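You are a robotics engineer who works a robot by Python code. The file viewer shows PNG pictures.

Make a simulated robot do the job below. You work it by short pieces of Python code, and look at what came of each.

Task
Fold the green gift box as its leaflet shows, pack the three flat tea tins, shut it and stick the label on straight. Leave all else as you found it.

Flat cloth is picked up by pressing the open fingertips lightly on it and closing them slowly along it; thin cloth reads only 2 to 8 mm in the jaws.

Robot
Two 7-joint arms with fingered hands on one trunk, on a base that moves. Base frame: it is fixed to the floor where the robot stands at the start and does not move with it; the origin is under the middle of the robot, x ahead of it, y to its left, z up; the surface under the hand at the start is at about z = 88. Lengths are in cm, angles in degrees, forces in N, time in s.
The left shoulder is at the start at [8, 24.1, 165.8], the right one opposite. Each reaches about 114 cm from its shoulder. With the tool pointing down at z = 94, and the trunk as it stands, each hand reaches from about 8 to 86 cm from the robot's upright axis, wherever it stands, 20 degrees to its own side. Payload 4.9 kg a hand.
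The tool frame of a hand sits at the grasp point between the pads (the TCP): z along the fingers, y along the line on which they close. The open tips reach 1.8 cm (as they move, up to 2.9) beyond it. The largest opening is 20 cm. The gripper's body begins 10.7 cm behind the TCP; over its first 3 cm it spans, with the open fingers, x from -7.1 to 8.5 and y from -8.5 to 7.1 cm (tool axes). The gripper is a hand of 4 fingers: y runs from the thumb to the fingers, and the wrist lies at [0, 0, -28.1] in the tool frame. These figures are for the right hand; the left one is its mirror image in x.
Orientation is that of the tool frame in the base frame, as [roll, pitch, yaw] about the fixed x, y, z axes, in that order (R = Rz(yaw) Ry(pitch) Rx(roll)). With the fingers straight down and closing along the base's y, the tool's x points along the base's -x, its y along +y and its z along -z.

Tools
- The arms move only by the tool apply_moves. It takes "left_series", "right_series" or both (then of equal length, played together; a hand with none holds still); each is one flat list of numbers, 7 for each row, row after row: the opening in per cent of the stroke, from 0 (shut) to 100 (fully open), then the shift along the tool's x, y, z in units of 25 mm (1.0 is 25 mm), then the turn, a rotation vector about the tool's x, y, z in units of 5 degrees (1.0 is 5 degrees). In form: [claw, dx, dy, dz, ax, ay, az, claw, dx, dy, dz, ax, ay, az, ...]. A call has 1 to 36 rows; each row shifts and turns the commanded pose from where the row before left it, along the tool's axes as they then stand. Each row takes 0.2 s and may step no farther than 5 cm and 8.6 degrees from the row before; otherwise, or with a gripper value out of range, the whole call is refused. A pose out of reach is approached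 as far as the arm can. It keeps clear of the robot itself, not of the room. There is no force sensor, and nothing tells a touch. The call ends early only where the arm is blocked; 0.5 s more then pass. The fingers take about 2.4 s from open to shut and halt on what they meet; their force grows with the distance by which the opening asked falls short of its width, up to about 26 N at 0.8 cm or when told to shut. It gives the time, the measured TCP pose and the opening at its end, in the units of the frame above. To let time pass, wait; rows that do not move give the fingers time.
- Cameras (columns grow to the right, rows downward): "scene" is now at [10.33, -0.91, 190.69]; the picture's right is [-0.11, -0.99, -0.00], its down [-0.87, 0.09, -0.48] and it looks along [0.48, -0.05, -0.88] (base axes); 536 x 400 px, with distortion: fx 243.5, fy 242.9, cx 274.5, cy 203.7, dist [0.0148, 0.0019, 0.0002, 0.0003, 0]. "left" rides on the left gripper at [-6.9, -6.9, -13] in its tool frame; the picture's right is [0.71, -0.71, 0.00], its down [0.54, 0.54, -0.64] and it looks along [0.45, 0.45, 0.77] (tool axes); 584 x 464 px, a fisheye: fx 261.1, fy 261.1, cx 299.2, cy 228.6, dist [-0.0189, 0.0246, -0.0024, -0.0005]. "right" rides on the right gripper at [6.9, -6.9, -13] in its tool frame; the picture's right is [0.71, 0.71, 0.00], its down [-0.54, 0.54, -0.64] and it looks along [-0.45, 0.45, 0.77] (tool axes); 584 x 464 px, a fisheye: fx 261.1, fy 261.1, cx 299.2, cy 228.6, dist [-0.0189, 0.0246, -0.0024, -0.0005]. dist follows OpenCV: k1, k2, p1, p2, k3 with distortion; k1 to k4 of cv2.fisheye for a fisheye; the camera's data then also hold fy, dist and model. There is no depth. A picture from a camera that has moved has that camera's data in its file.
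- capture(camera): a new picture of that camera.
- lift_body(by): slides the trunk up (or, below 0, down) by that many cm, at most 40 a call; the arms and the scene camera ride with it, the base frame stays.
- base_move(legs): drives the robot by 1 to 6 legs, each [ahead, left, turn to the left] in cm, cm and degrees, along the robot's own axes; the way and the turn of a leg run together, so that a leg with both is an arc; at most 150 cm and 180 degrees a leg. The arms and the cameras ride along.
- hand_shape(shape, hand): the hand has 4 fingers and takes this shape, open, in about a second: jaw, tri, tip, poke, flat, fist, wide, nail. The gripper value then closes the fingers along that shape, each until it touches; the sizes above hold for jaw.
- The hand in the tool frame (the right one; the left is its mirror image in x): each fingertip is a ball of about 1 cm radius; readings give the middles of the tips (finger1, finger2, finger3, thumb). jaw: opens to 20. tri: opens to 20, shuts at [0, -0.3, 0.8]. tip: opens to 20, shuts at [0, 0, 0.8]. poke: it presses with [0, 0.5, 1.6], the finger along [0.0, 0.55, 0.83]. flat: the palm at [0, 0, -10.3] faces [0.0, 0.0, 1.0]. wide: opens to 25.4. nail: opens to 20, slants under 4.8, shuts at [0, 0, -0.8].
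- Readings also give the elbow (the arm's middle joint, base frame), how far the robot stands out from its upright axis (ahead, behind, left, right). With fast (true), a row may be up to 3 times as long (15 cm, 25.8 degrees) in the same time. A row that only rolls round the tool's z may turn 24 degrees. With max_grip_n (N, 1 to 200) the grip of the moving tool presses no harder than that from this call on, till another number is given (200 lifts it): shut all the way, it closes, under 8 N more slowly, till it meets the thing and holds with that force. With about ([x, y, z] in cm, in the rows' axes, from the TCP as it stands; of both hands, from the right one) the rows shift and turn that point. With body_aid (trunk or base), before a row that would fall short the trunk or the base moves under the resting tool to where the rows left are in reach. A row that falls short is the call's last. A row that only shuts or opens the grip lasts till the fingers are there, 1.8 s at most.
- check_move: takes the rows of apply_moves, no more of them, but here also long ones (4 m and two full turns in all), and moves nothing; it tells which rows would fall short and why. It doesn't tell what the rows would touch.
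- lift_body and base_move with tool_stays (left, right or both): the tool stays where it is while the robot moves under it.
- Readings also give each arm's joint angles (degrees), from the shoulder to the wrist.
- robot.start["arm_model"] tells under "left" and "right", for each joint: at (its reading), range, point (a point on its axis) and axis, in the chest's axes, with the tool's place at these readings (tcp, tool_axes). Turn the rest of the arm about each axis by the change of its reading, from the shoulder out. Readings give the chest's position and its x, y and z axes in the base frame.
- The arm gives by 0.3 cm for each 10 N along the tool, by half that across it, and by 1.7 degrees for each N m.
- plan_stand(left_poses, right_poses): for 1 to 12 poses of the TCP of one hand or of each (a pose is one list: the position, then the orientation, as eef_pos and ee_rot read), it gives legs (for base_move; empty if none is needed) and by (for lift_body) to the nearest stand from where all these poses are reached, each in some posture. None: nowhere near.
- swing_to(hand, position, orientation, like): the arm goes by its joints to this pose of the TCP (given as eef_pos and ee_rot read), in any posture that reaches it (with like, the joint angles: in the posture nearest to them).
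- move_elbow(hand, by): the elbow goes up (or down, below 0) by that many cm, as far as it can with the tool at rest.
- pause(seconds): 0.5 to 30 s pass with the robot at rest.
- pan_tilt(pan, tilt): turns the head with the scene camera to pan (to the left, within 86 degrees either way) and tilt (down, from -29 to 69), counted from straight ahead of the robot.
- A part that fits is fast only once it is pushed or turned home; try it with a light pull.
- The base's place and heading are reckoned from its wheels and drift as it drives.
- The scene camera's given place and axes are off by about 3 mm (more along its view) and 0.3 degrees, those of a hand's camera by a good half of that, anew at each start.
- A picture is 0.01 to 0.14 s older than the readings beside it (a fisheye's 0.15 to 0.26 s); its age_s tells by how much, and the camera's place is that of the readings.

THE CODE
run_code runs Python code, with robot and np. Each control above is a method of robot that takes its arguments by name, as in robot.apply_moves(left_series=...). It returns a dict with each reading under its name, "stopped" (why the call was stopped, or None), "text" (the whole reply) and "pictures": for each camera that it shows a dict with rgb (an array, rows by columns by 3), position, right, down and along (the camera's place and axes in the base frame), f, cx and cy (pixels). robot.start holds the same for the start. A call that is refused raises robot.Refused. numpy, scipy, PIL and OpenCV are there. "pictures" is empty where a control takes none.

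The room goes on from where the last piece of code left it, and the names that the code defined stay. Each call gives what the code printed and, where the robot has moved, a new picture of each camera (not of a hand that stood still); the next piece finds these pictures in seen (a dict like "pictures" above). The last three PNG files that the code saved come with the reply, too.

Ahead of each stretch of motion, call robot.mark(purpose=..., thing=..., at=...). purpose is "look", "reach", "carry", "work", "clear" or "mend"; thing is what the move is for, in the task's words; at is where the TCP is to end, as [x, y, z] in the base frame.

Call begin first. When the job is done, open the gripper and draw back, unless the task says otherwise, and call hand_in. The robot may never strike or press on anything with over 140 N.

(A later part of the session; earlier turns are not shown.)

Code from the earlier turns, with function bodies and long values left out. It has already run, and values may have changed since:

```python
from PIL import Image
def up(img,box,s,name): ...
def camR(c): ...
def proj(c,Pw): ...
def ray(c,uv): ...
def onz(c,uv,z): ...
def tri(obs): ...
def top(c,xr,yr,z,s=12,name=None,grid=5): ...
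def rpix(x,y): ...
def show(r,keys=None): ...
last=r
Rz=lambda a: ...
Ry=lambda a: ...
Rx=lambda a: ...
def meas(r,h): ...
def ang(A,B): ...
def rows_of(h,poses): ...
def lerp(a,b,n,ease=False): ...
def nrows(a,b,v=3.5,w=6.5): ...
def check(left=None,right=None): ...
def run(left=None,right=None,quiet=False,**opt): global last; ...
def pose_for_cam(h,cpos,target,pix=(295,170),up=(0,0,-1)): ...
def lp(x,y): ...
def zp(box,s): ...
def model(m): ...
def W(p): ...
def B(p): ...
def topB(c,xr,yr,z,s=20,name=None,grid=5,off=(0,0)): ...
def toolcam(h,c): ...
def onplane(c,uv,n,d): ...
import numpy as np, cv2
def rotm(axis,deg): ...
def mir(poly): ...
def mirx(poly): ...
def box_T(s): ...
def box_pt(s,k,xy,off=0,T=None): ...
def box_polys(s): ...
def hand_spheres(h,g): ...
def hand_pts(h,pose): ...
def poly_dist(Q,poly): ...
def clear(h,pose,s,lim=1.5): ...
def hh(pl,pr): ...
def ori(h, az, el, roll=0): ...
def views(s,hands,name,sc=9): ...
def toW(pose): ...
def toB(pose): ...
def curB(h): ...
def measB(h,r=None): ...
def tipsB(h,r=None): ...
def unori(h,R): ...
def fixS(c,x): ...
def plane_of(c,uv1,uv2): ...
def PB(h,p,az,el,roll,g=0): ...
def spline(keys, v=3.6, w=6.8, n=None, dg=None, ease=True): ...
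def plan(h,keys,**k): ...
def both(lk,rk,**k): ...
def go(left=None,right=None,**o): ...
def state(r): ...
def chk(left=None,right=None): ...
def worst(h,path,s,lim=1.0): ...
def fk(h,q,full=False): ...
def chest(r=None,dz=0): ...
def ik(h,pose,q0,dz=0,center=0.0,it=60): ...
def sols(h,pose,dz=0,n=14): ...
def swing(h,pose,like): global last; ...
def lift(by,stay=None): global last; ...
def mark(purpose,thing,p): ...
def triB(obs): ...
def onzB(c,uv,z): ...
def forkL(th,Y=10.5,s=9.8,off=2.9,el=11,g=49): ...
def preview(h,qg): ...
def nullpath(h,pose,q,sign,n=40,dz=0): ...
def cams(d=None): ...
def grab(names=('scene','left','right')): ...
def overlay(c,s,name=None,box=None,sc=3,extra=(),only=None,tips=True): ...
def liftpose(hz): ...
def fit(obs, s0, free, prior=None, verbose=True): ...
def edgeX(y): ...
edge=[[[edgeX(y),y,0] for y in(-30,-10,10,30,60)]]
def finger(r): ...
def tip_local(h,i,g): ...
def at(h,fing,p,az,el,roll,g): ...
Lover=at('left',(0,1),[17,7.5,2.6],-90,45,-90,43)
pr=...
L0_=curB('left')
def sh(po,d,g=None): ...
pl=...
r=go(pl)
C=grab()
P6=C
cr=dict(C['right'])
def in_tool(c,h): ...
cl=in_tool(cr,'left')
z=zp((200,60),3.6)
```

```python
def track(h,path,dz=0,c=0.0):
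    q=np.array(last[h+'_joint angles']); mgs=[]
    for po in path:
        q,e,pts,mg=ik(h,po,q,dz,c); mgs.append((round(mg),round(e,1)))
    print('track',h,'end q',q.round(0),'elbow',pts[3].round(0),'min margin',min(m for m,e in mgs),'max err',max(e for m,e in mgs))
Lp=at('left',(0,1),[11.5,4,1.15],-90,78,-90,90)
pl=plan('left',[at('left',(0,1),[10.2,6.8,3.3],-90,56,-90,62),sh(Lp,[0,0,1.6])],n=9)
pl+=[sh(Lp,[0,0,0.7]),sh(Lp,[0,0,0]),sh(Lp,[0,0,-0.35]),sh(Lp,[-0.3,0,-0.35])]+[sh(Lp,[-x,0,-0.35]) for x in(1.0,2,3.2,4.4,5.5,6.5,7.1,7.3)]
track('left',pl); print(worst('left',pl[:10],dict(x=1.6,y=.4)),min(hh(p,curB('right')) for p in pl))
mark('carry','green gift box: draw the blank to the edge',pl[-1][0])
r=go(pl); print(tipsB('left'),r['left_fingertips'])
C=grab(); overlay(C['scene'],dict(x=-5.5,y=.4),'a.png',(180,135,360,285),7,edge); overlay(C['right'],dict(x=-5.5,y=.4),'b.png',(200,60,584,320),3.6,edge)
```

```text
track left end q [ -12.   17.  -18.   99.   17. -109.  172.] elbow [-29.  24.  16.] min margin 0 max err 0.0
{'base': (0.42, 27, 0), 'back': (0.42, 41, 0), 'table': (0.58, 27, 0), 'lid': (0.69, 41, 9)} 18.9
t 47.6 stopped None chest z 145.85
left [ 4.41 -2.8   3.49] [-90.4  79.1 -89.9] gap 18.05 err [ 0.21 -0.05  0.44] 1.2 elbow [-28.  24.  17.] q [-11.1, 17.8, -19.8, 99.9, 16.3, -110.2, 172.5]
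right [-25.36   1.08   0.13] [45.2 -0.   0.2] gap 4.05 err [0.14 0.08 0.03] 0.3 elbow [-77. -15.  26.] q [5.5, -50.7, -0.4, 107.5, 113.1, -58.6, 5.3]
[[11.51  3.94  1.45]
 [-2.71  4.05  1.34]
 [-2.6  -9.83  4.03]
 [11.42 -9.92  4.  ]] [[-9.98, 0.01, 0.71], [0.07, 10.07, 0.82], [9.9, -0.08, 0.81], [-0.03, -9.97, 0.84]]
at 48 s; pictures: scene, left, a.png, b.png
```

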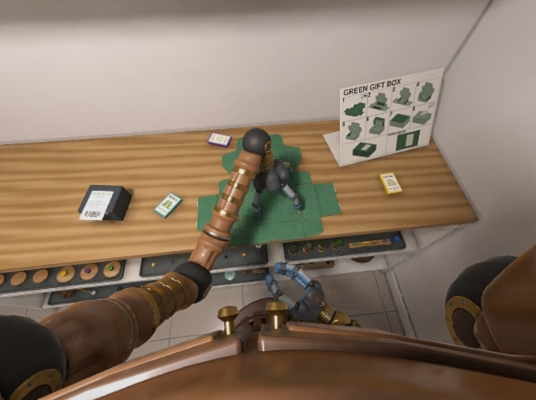

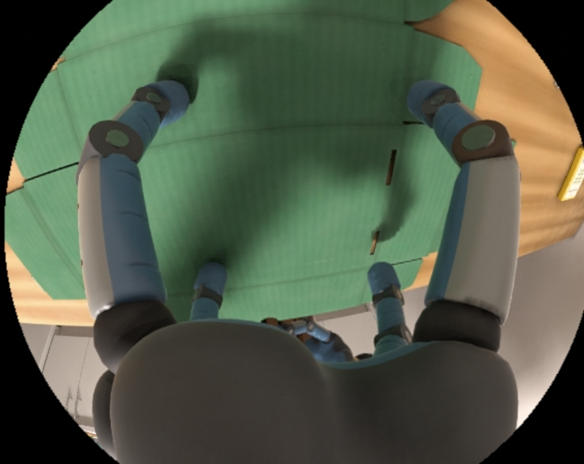

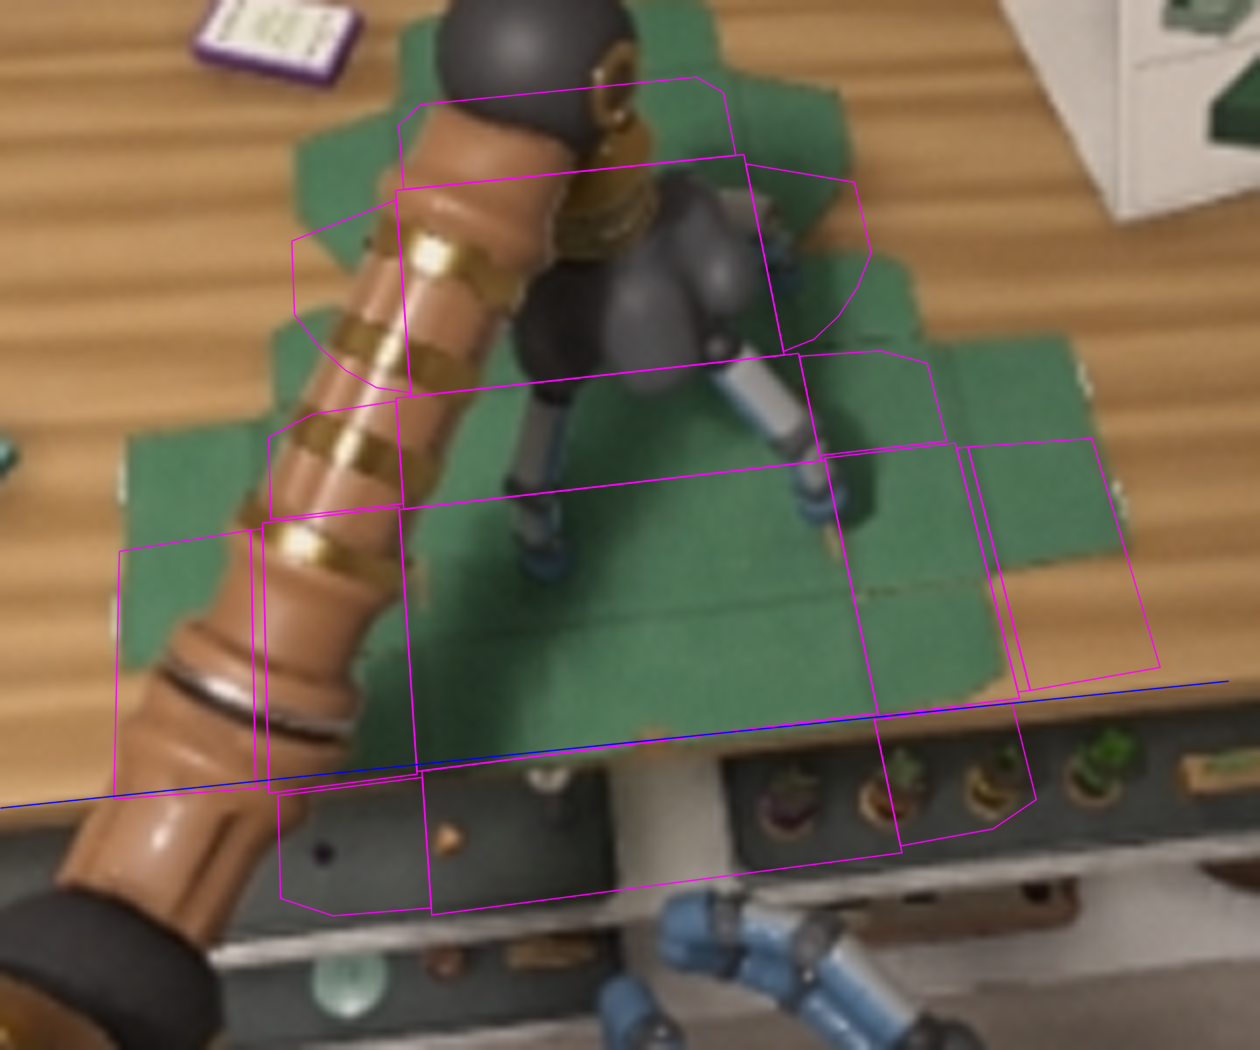

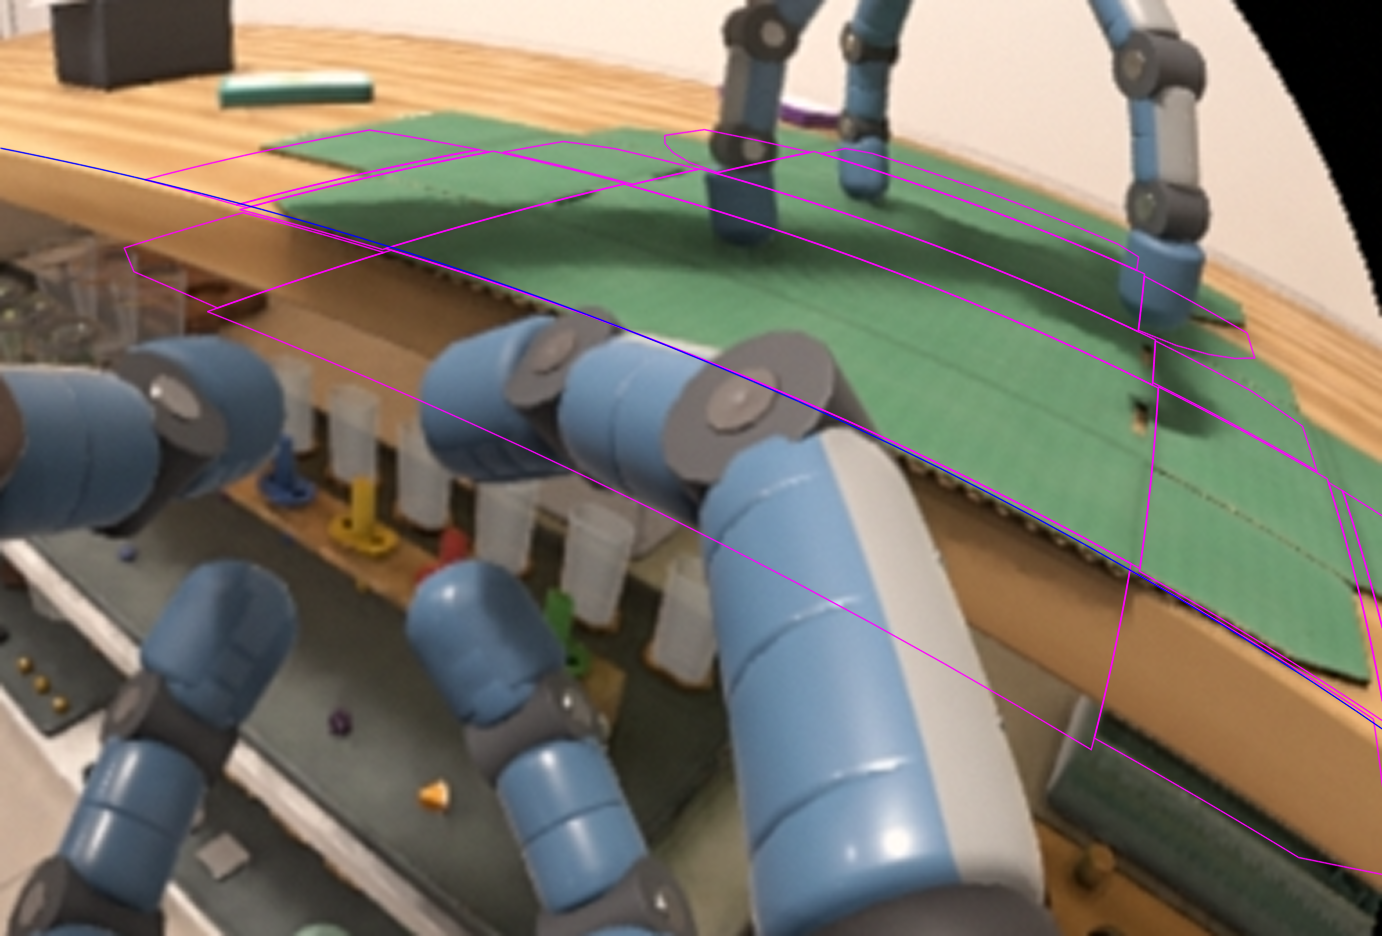

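```python
P7=C
i1=topB(P6['right'],(-17,-5),(-24,32),0.15,24,None,1000)
i2=topB(C['scene'],(-17,-5),(-24,32),0.15,24,None,1000)
i3=topB(C['left'],(-17,-5),(-24,32),0.15,24,None,1000)
ims=[]
for im in(i1,i2,i3):
    im=im.copy()
    for x in(-14,-13,-12):
        for y in range(-24,32,4): cv2.line(im,(int((32-y)*24),int((-5-x)*24)),(int((32-y)*24)-8,int((-5-x)*24)),(255,0,0),1)
    for y in range(-24,32,4): cv2.putText(im,str(y),(int((32-y)*24)-8,280),0,0.4,(255,0,0),1)
    ims.append(im)
Image.fromarray(np.vstack(ims)).save('a.png')
```

```text
at 48 s; pictures: a.png
```

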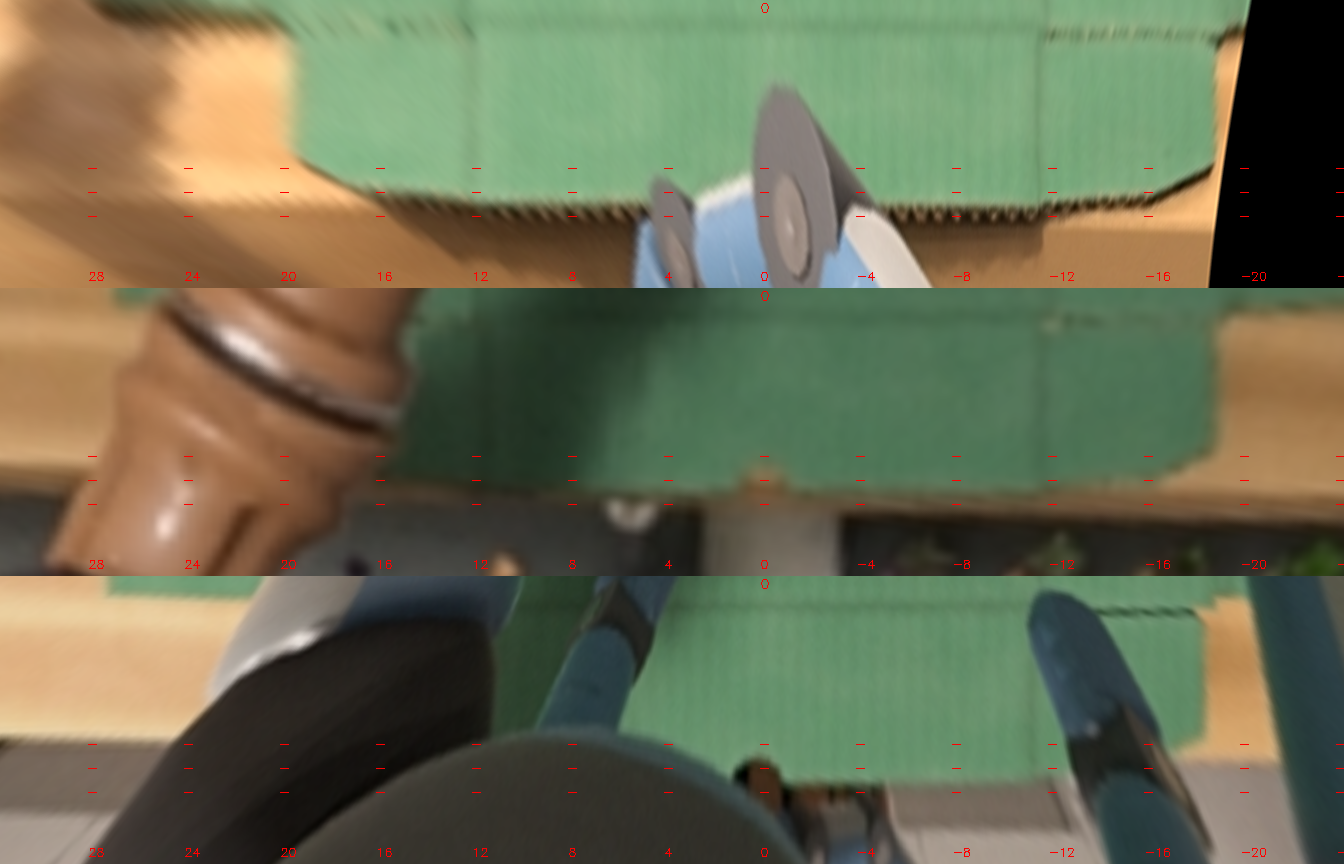

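```python
def edgeX(y): return -12.9+0.024*y
s=dict(x=1.55,y=0.4,yaw=-0.2)
for rl in(-80,-100):
    po=at('left',(1,),[2.6,4,0.7],-90,78,rl,90); print(rl,[(po[0]+po[1]@tip_local('left',i,90)).round(2) for i in range(4)])
Lh=at('left',(1,),[2.6,4,0.75],-90,78,-97,90)
def wallF(phi,sd,off=1.28,y=8):
    return box_pt(dict(s,front=phi),'front',(-7.6-sd,y-0.4),-off)
keys=[([-15.0,8,-1.7],10),([-14.05,8,-1.4],10),([-14.02,8,-0.3],10),([-13.87,8,0.7],11),([-13.45,8,1.55],13)]
arc=[(30,7.0),(40,6.6),(50,6.3),(62,6.1),(75,6.0),(88,6.0),(100,6.0),(110,6.0),(117,6.0),(120,6.0)]
prB=[at('right',(1,),p,40,el,0,20) for p,el in keys[1:]]+[at('right',(1,),wallF(ph,sd,y=8-4*(ph-20)/100),40,13+10*(ph-20)/100,0,20) for ph,sd in arc]
for po,ph in zip(prB,[0,7,15,21]+[a for a,b in arc]): print(ph,po[0].round(1),clear('right',po,dict(s,front=ph),0.6),hh(Lh,po))
print(clear('left',Lh,dict(s,front=120),3))
```

```text
-80 [array([16.53,  1.6 ,  1.21]), array([2.6, 4. , 0.7]), array([ 0.14, -9.62,  3.6 ]), array([ 14.07, -12.03,   4.11])]
-100 [array([16.53,  6.4 ,  0.19]), array([2.6, 4. , 0.7]), array([ 5.06, -9.62,  3.6 ]), array([18.98, -7.22,  3.09])]
0 [-15.7   9.4   0.8] {'front': (0.53, 27), 'table': (0.34, 27)} 14.4
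7 [-15.7   9.4   1.9] {'front': (0.36, 27), 'table': (0.31, 27)} 14.4
15 [-15.5   9.4   2.9] {'front': (0.39, 27), 'table': (0.36, 27)} 14.3
21 [-15.    9.4   3.8] {'front': (0.21, 27)} 13.9
30 [-14.3   9.1   4.7] {'front': (0.2, 27)} 13.2
40 [-13.4   8.7   5.6] {'front': (0.2, 27)} 12.4
50 [-12.6   8.4   6.3] {'front': (0.2, 27)} 11.5
62 [-11.5   7.9   7.1] {'front': (0.2, 27)} 10.4
75 [-10.2   7.4   7.8] {'front': (0.2, 27)} 9.2
88 [-8.9  6.9  8.3] {'front': (0.2, 27)} 8.0
100 [-7.6  6.5  8.5] {'front': (0.2, 27)} 6.7
110 [-6.5  6.1  8.4] {'front': (0.2, 27)} 5.6
117 [-5.8  5.8  8.3] {'front': (0.2, 27)} 4.8
120 [-5.4  5.7  8.2] {'front': (0.2, 27)} 4.5
{'base': (-0.41, 27), 'back': (-0.7, 41), 'lid': (-0.77, 41), 'dustR': (2.95, 55), 'sideR': (2.93, 13), 'table': (-0.61, 41)}
at 48 s; pictures: none, as the robot has not moved
```

```python
Lh=at('left',(1,),[2.6,4,0.75],-90,78,-84,90)
pl=plan('left',[sh(curB('left'),[0.6,0,1.0]),sh(Lh,[-0.5,0,1.0]),Lh],n=9)
pr=plan('right',[at('right',(1,),[-16.5,7,-1.8],40,10,0,20),prB[0]],n=9)
mark('reach','green gift box: front wall',prB[0][0])
r=go(pl,pr); print(tipsB('right')[1],tipsB('left')[:2])
if not r['stopped'] and abs(tipsB('right')[1]-[-14.05,8,-1.4]).max()<0.35:
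    mark('work','green gift box: fold the front wall up',prB[-1][0])
    r=go(None,prB[1:]); print(tipsB('right'),tipsB('left')[:2])
C=grab(); overlay(C['scene'],dict(s,front=120),'a.png',(180,135,360,285),7,edge)
```

```text
t 49.9 stopped None chest z 145.83
left [ 8.98 -3.53  3.48] [-93.8  79.3 -88. ] gap 17.95 err [ 0.09 -0.1   0.33] 1.5 elbow [-24.  23.  18.] q [-10.9, 23.5, -19.6, 91.8, 18.3, -108.1, 166.3]
right [-15.74   9.48   0.94] [40.   9.9 -0.2] gap 4.05 err [-0.01  0.12  0.11] 0.2 elbow [-73. -18.  23.] q [-0.6, -43.9, -14.4, 114.0, 94.7, -27.5, 22.9]
[-14.1    8.17  -1.28] [[16.56  2.54  1.44]
 [ 2.52  3.76  1.36]]
t 53.0 stopped None chest z 145.76
left [ 9.06 -3.43  3.66] [-94.3  79.4 -87.9] gap 17.98 err [0.16 0.01 0.51] 1.6 elbow [-24.  23.  18.] q [-10.9, 23.6, -19.7, 91.7, 18.2, -108.1, 166.0]
right [-5.55  5.54  8.3 ] [39.9 22.7 -0.1] gap 4.05 err [-0.11 -0.16  0.12] 0.3 elbow [-67. -15.  18.] q [6.4, -33.7, -16.2, 129.6, 39.2, -45.2, 81.6]
[[-2.96  4.87  9.94]
 [-4.09  3.81  6.28]
 [-6.91  7.04  6.02]
 [-5.67  8.11 10.  ]] [[16.7   2.59  1.64]
 [ 2.7   4.15  1.5 ]]
at 53 s; pictures: scene, right, left, a.png
```

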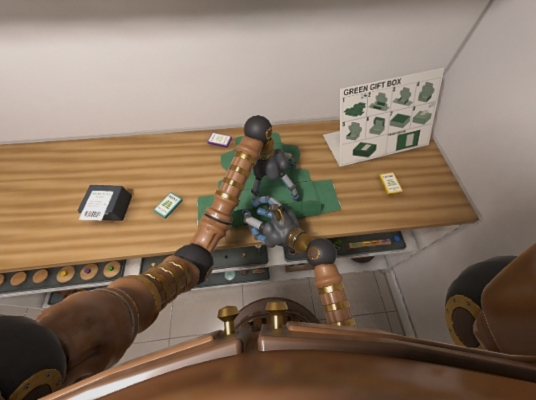

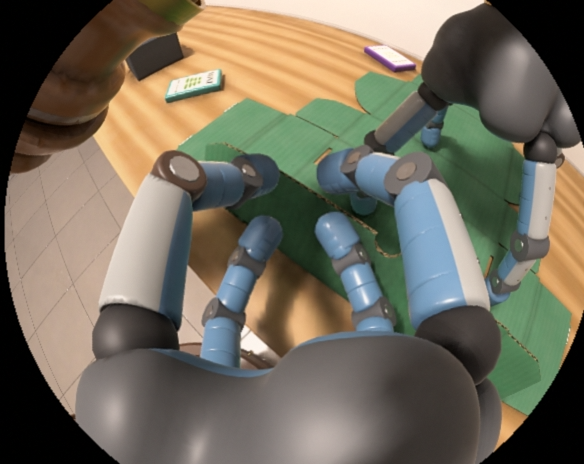

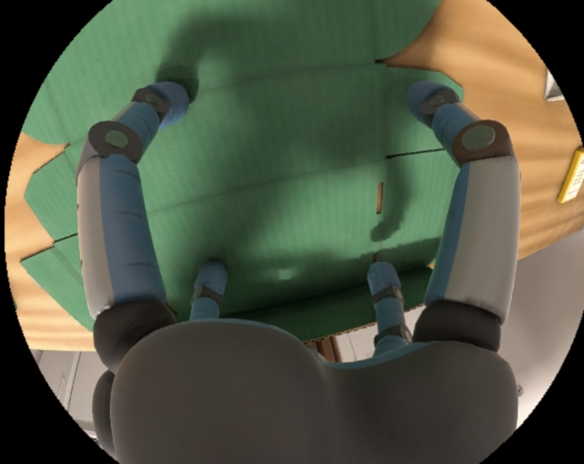

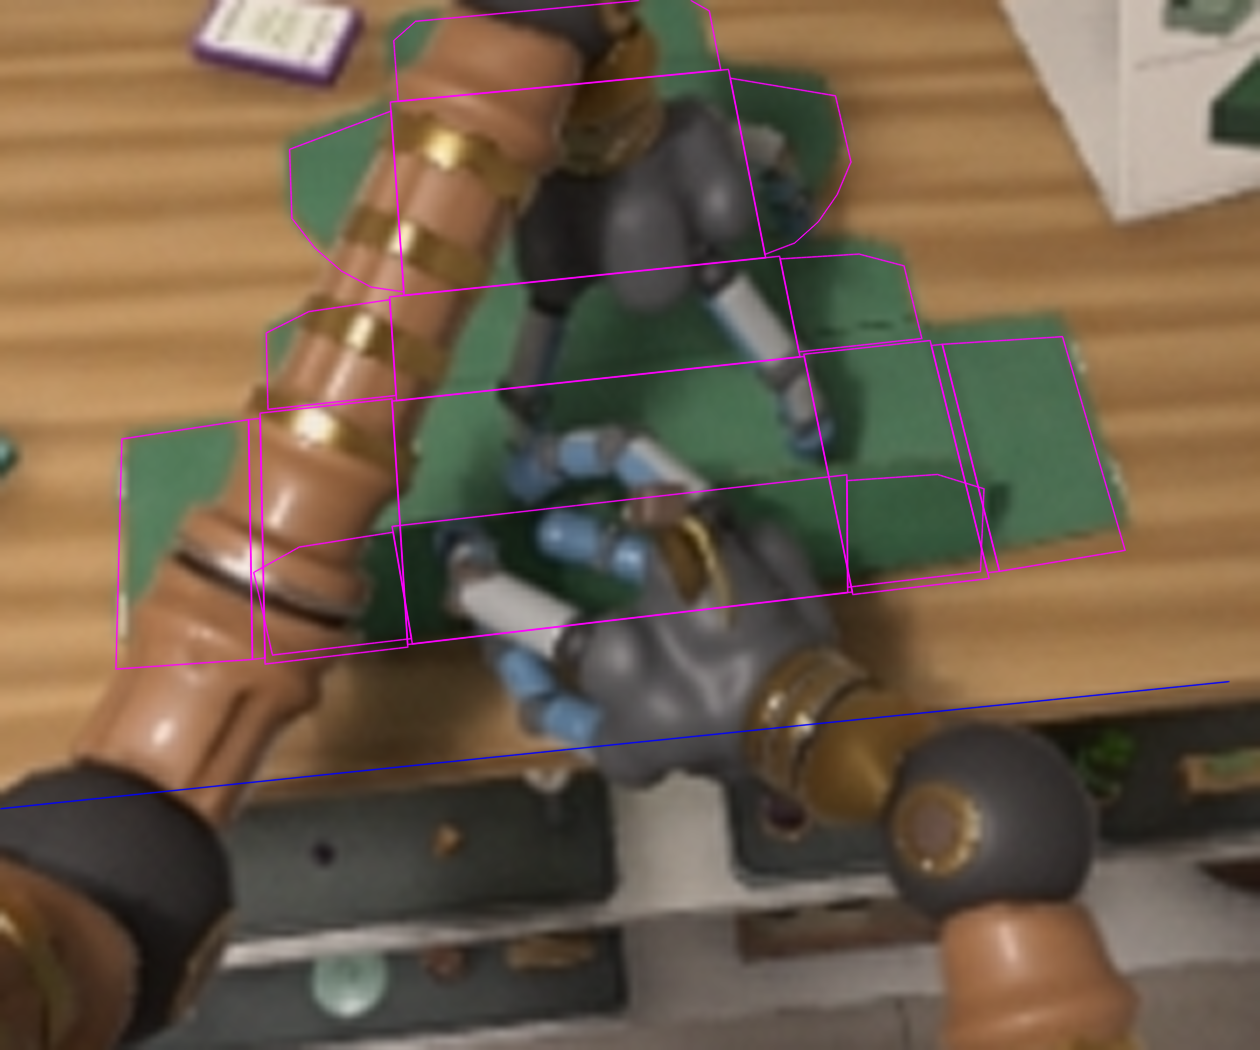

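```python
P8=C
overlay(C['right'],None,'a.png',(160,60,580,430),3.2)
overlay(C['left'],None,'b.png',(10,40,560,360),2.5)
```

```text
at 53 s; pictures: a.png, b.png
```

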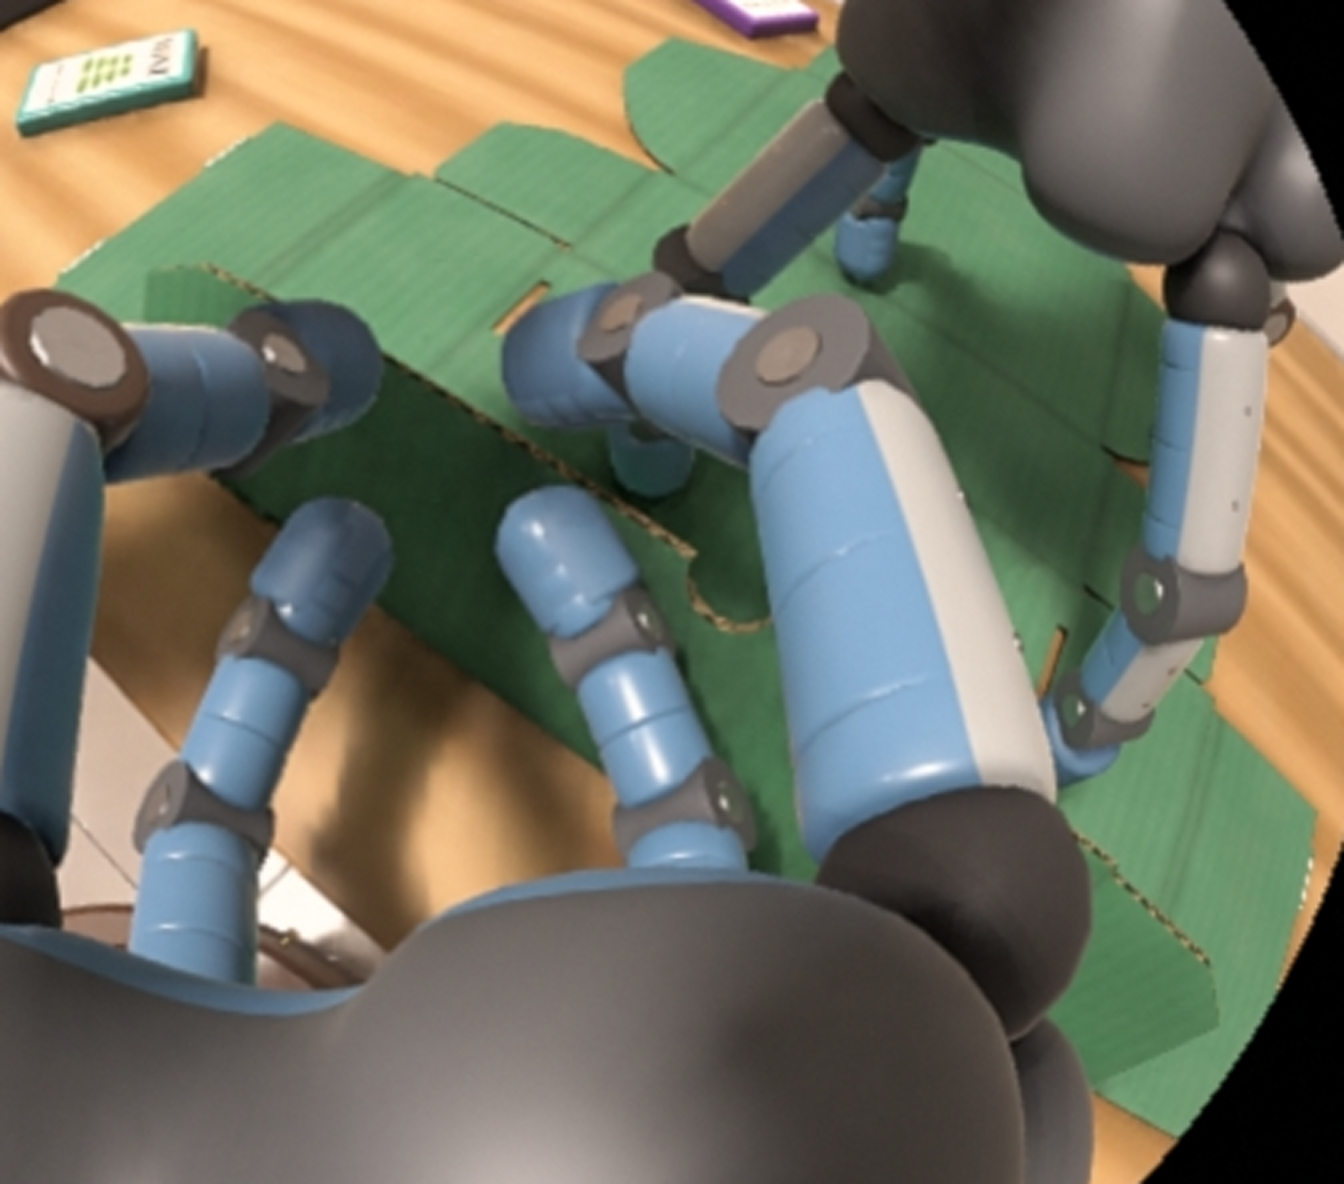

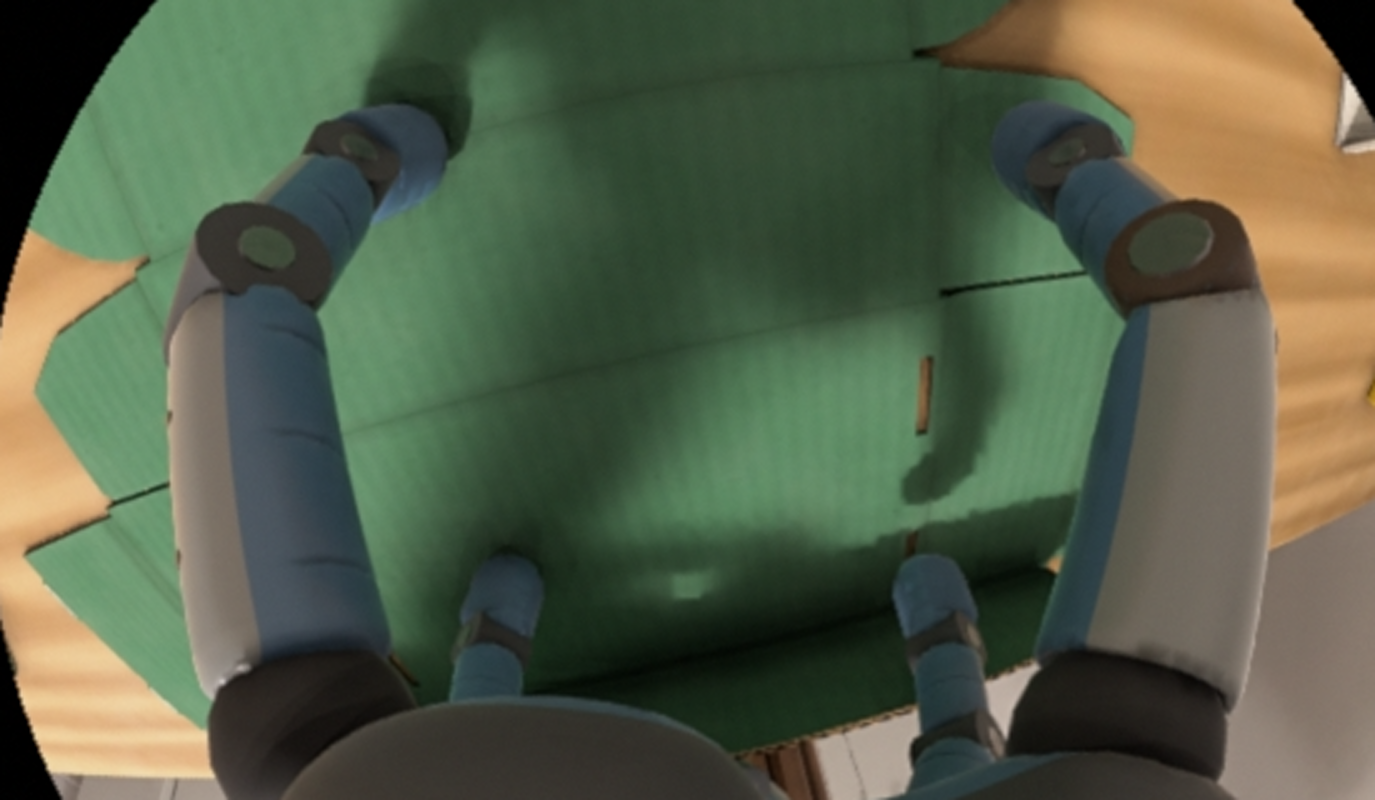

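```python
a=zp((160,60),3.2); b=zp((10,40),2.5); Rr,Ll=C['right'],C['left']
obs=[(Rr,a(278,121),'inL',(7.03,27.05)),(Rr,a(503,122),'earBL',(13.2,18.9)),(Rr,a(570,247),'base',(7.7,11.8)),(Rr,a(546,285),'base',(5.65,11.35)),(Rr,a(496,331),'base',(2.45,11.35)),(Rr,a(672,38),'dustL',(26.8,17.2)),(Rr,a(147,270),'earFL',(-13.2,18.9)),(Rr,a(695,553),'front',(-15,1.1)),(Rr,a(1210,962),'earFR',(-14.4,-16.4)),(Rr,a(1219,1022),'earFR',(-13.2,-18.9)),(Rr,a(1317,812),'inR',(7.03,-27.05)),(Rr,a(1063,627),'base',(5.65,-11.35)),
(Ll,b(927,357),'base',(5.65,-11.35)),(Ll,b(921,434),'base',(2.45,-11.35)),(Ll,b(942,293),'base',(7.7,-11.8)),(Ll,b(35,388),'earBL',(13.2,18.9)),(Ll,b(25,552),'inL',(7.03,27.05))]
s=fit(obs,dict(s,front=115),['x','y','z','yaw','pitch','front'])
overlay(C['right'],s,'a.png',(160,60,580,430),3.2)
```

```text
{'x': 2.2, 'y': 0.2, 'yaw': 1.2, 'front': 113.0, 'z': 0.0, 'pitch': -0.5}
[[0.6, 1.3], [-0.6, 0.3], [-1.4, 0.8], [-0.2, -0.6], [-0.6, 0.3], [-0.5, 0.5], [0.4, -0.9], [-1.3, -0.1], [-0.7, 0.5], [0.5, -0.6], [-1.4, -0.1], [-0.4, 0.4], [3.2, -1.3], [3.2, -1.0], [3.6, 0.8], [-1.9, 0.3], [-1.0, 0.1]]
at 53 s; pictures: a.png
```

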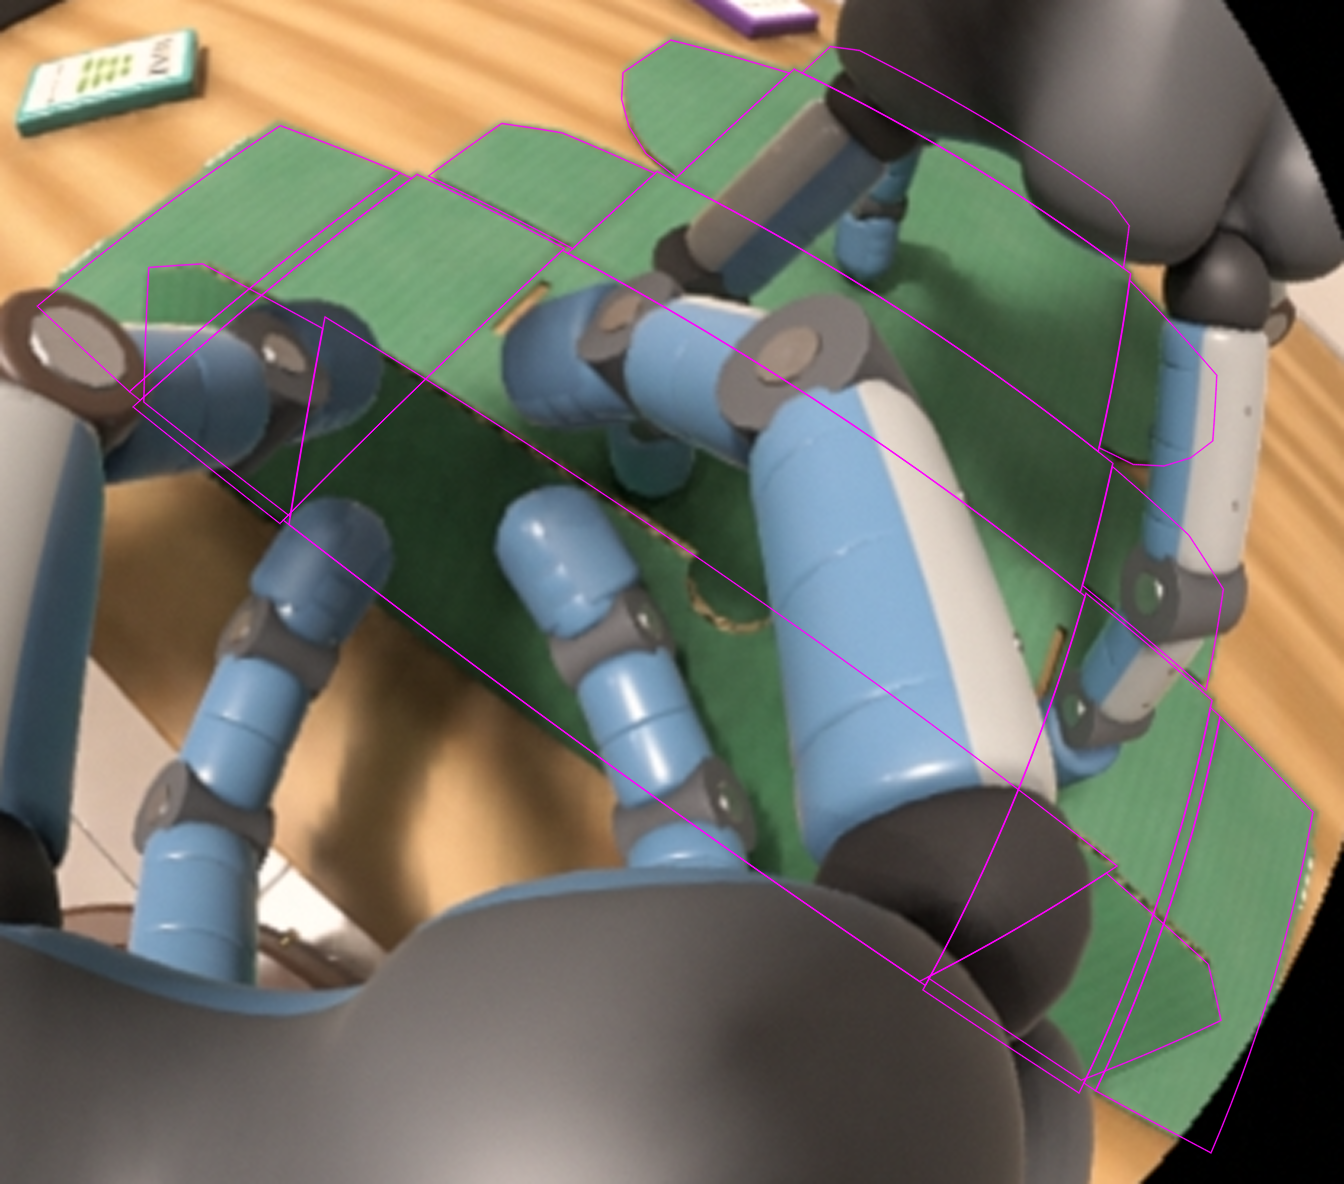

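```python
p0=curB('right')
pr=[sh(p0,d) for d in([-0.7,-0.2,0.2],[-1.8,-0.6,0.4],[-3.1,-1.0,0.4],[-4.3,-1.4,0.3],[-5,-1.6,0.2])]
mark('clear','green gift box: front wall',pr[-1][0])
r=go(None,pr); print(tipsB('right'),tipsB('left')[:2])
C=grab(); overlay(C['right'],dict(s,front=90),'a.png',(160,60,580,430),3.2,only=('front','earFL','earFR','base'))
```

```text
t 55.2 stopped None chest z 145.78
left [ 8.89 -3.53  3.57] [-95.2  79.3 -89.1] gap 18.03 err [-0.01 -0.1   0.42] 1.7 elbow [-24.  23.  18.] q [-10.9, 23.6, -19.7, 91.7, 18.2, -108.1, 166.2]
right [-10.43   4.14   8.43] [40.2 23.1  0.3] gap 4.09 err [0.01 0.04 0.05] 0.3 elbow [-72. -16.  21.] q [3.0, -40.8, -12.1, 133.5, 42.9, -43.5, 77.9]
[[ -7.82   3.47  10.05]
 [ -9.23   2.54   6.24]
 [-11.82   5.63   6.16]
 [-10.54   6.71  10.13]] [[16.5   2.51  1.51]
 [ 2.5   4.02  1.43]]
at 55 s; pictures: scene, right, a.png
```

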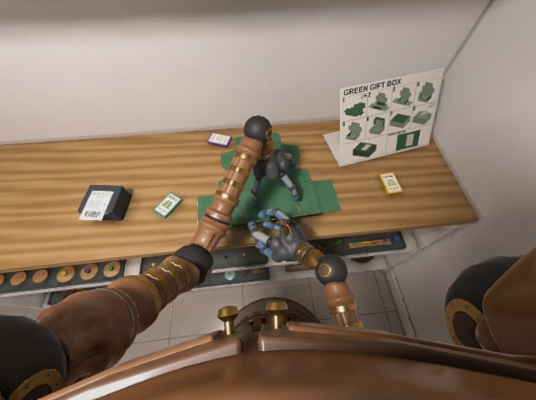

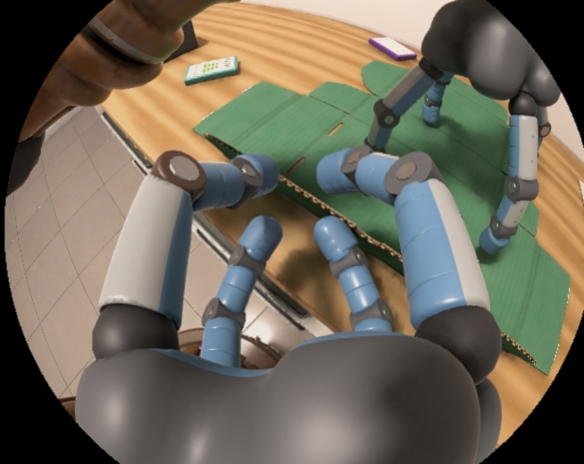

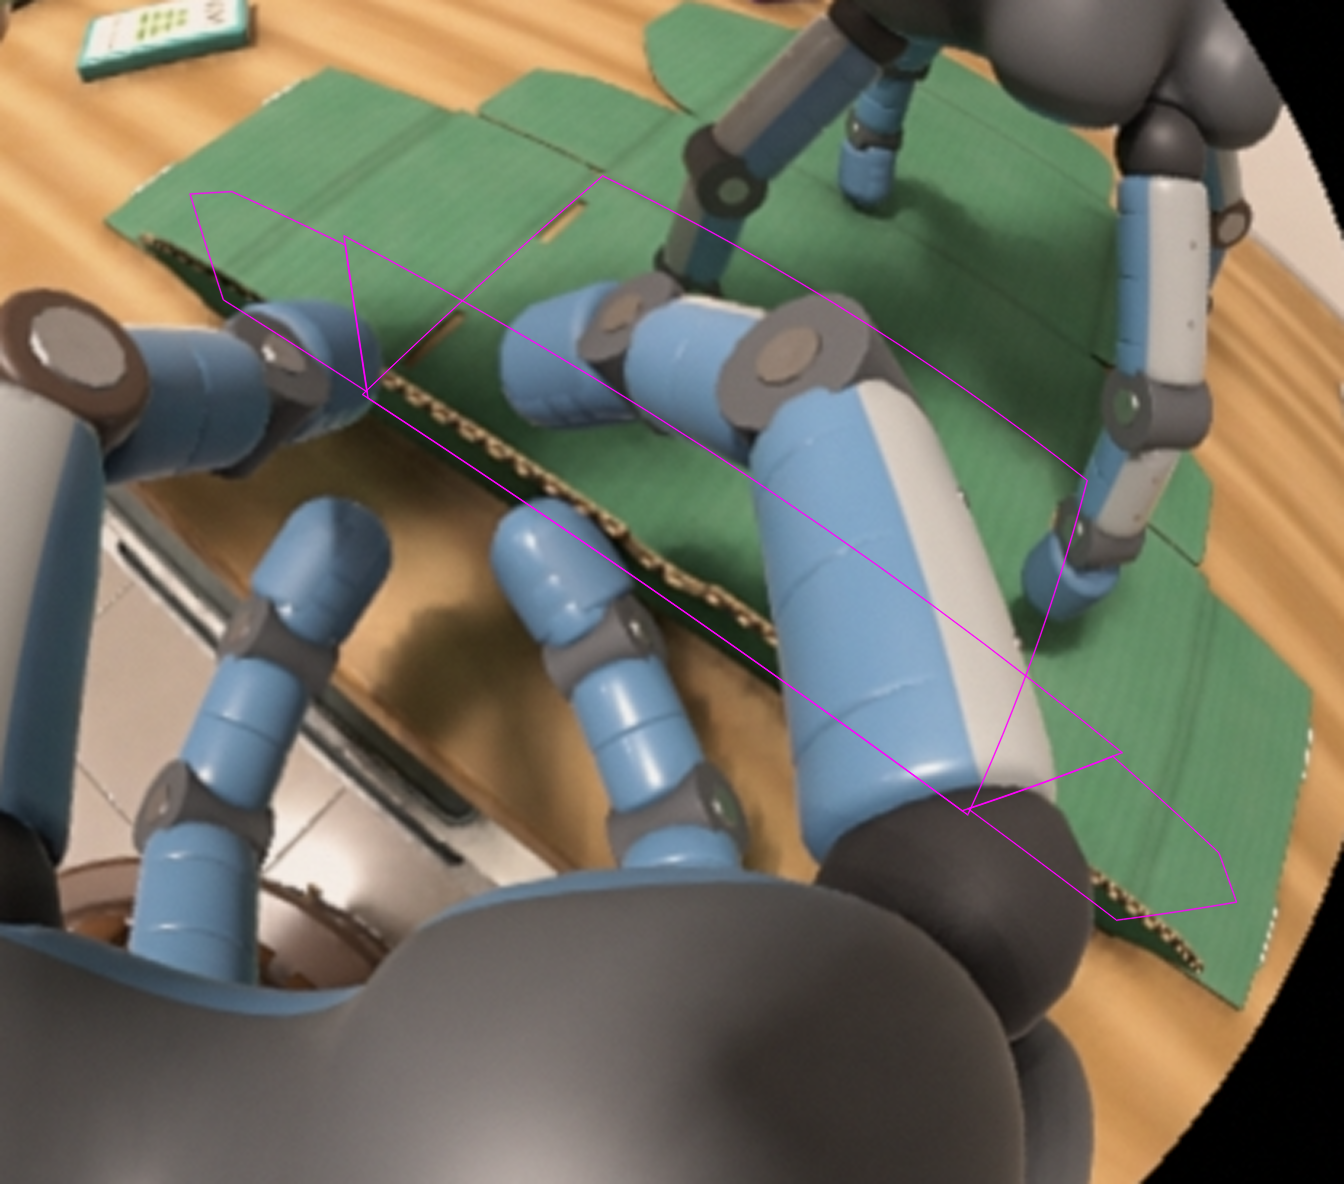

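```python
P9=C
p0=curB('right')
pr=[sh(p0,d) for d in([-0.8,-0.2,-0.2],[-2.0,-0.5,-0.6],[-3.2,-0.8,-1.0],[-4.1,-1.0,-1.3],[-4.5,-1.1,-1.4])]
mark('clear','green gift box: front wall',pr[-1][0])
r=go(None,pr); print(tipsB('right'),r['right_fingertips'])
C=grab(); overlay(C['right'],dict(s,front=50),'a.png',(160,60,580,430),3.2,only=('front','earFL','earFR','base'))
```

```text
t 56.6 stopped None chest z 145.78
left [ 8.85 -3.51  3.56] [-94.6  79.4 -88.7] gap 17.96 err [-0.04 -0.08  0.41] 1.7 elbow [-24.  23.  18.] q [-10.9, 23.6, -19.7, 91.6, 18.2, -108.2, 166.2]
right [-14.93   3.09   7.03] [40.  23.1  0.1] gap 4.0 err [0.01 0.09 0.05] 0.1 elbow [-76. -18.  24.] q [-0.7, -47.0, -9.1, 133.7, 48.9, -38.5, 71.6]
[[-12.32   2.42   8.66]
 [-13.6    1.49   4.67]
 [-16.31   4.58   4.76]
 [-15.04   5.66   8.73]] [[3.04, 0.05, 0.8], [-0.06, 3.01, 0.91], [-2.94, 0.08, 0.8], [0.09, -2.98, 0.78]]
at 57 s; pictures: scene, right, a.png
```

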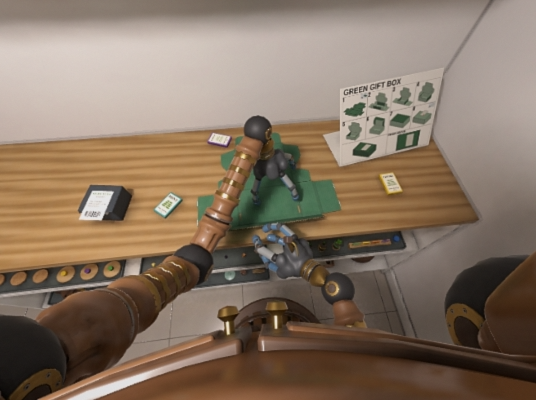

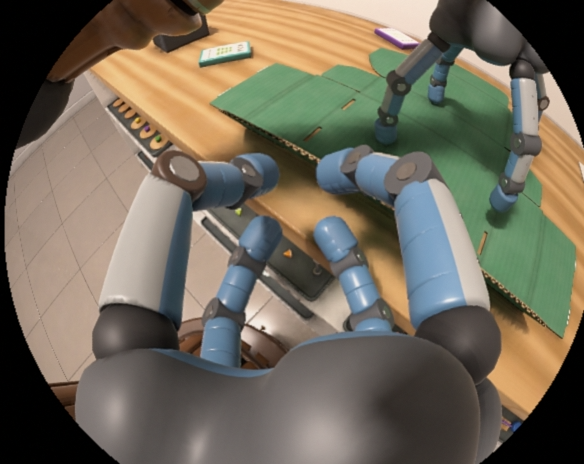

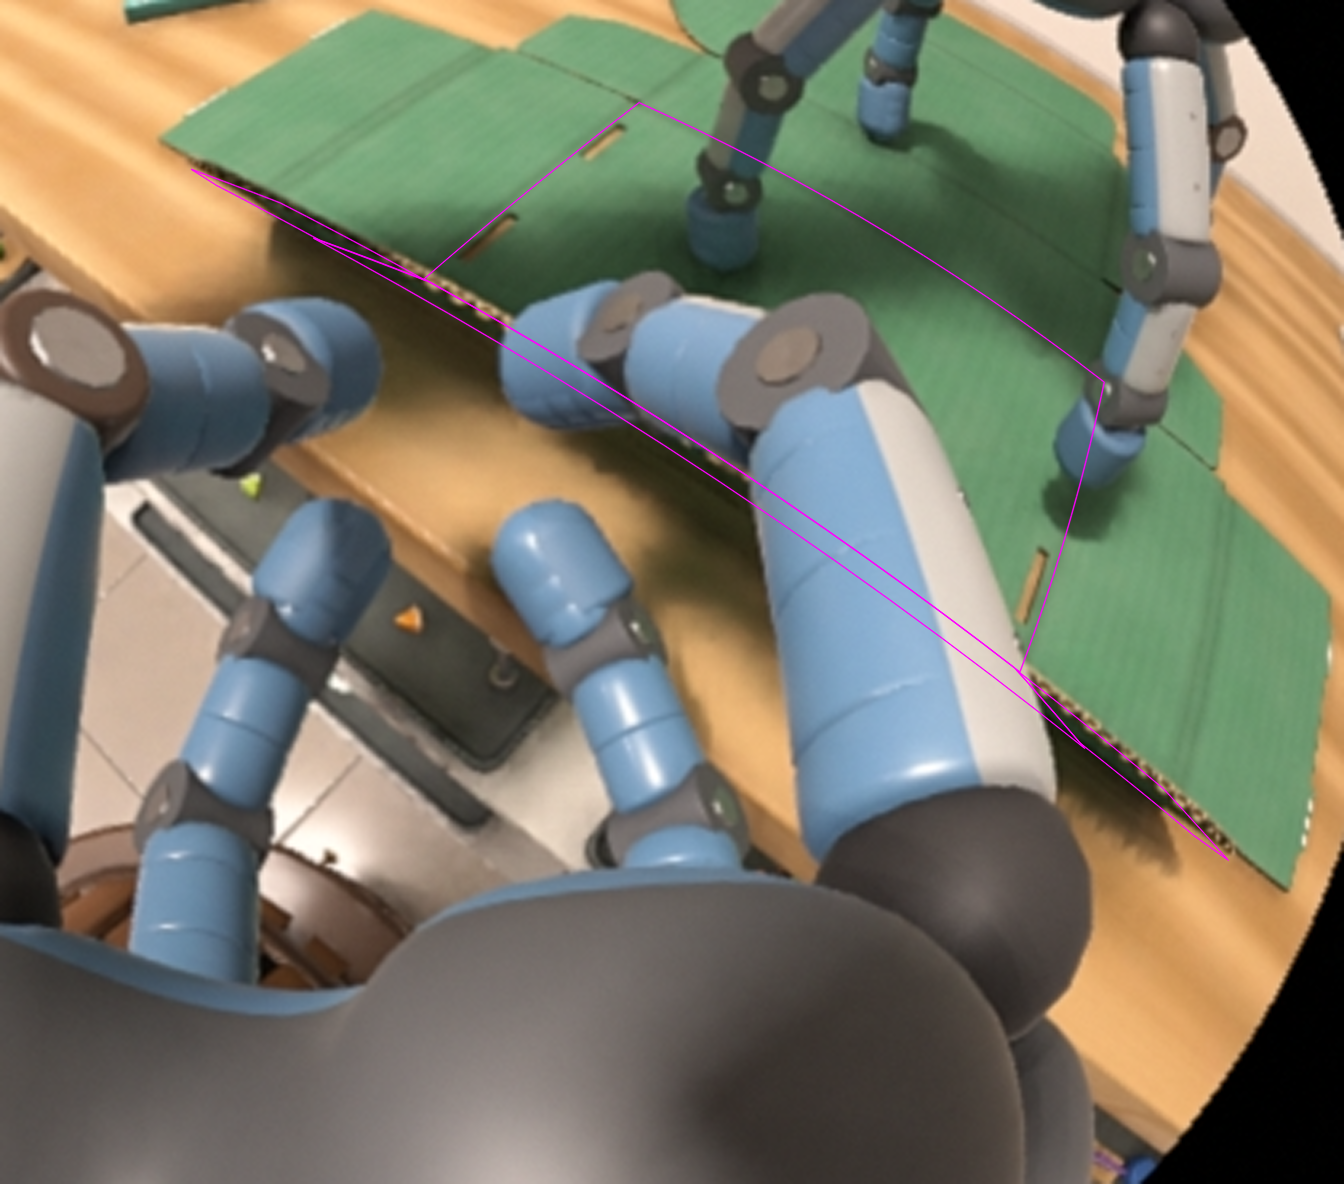

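```python
P10=C
a=zp((160,60),3.2); Rr=C['right']
obs=[(Rr,a(372,11),'inL',(7.03,27.05)),(Rr,a(160,139),'inL',(-7.03,27.05)),(Rr,a(640,103),'base',(7.7,11.8)),(Rr,a(622,126),'base',(5.65,11.35)),(Rr,a(583,156),'base',(2.45,11.35)),(Rr,a(513,216),'base',(-2.45,11.35)),(Rr,a(1044,552),'base',(-2.45,-11.35)),(Rr,a(1021,622),'base',(-5.65,-11.35)),(Rr,a(1284,888),'inR',(-7.03,-27.05)),(Rr,a(1330,598),'inR',(7.03,-27.05)),(Rr,a(1233,851),'earFR',(-13.2,-18.9)),(Rr,a(193,160),'earFL',(-13.2,18.9)),(Rr,a(500,317),'front',(-15,4.0))]
s=fit(obs[:-1],dict(x=2.2,y=.2,yaw=1.2,z=0.05,front=57),['x','y','yaw','front'])
def wallF(phi,sd,y,off=1.28): return box_pt(dict(s,front=phi),'front',(-7.6-sd,y),-off)
Lh=at('left',(1,),[6.0,4,0.65],-90,78,-84,90)
arc=[(57,6.0),(70,6.0),(85,6),(100,6),(113,6),(124,6),(134,6),(142,6),(147,6),(150,6)]
prB=[at('right',(1,),wallF(ph,sd,2.5),40,25+25*(ph-57)/93,0,20) for ph,sd in arc]
for po,(ph,_) in zip(prB,arc): print(ph,po[0].round(1),clear('right',po,dict(s,front=ph),0.8),hh(Lh,po))
print(clear('left',Lh,dict(s,front=150),3)); track('right',prB)
```

```text
{'x': 1.9, 'y': 0.3, 'yaw': 1.2, 'z': 0.1, 'front': 55.1}
[[0.6, 0.5], [0.8, -0.2], [-1.3, 0.6], [-0.1, 0.1], [0.0, 0.4], [0.3, -0.7], [0.1, -0.4], [-0.2, -0.1], [0.8, 0.1], [-0.9, -0.3], [1.2, 0.9], [-1.7, -0.9]]
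57 [-11.4   4.3   6.7] {'front': (0.2, 27)} 13.2
70 [-10.2   4.4   7.6] {'front': (0.2, 27)} 12.0
85 [-8.6  4.5  8.2] {'front': (0.2, 27)} 10.4
100 [-6.9  4.7  8.4] {'front': (0.2, 27)} 8.7
113 [-5.4  4.8  8.3] {'front': (0.2, 27)} 6.9
124 [-4.2  4.9  7.9] {'front': (0.2, 27)} 5.5
134 [-3.2  5.   7.4] {'front': (0.2, 27)} 4.4
142 [-2.4  5.   6.8] {'front': (0.2, 27)} 3.6
147 [-2.   5.1  6.5] {'front': (0.2, 27)} 3.3
150 [-1.8  5.1  6.2] {'front': (0.2, 27)} 3.0
{'base': (-0.56, 27), 'front': (2.58, 12), 'back': (2.34, 27), 'lid': (-0.25, 41), 'dustR': (2.67, 55), 'sideR': (2.8, 13), 'table': (-0.35, 27)}
track right end q [ 14. -16. -31. 129.  10. -80. 109.] elbow [-54. -15.  14.] min margin 12 max err 0.0
at 57 s; pictures: none, as the robot has not moved
```

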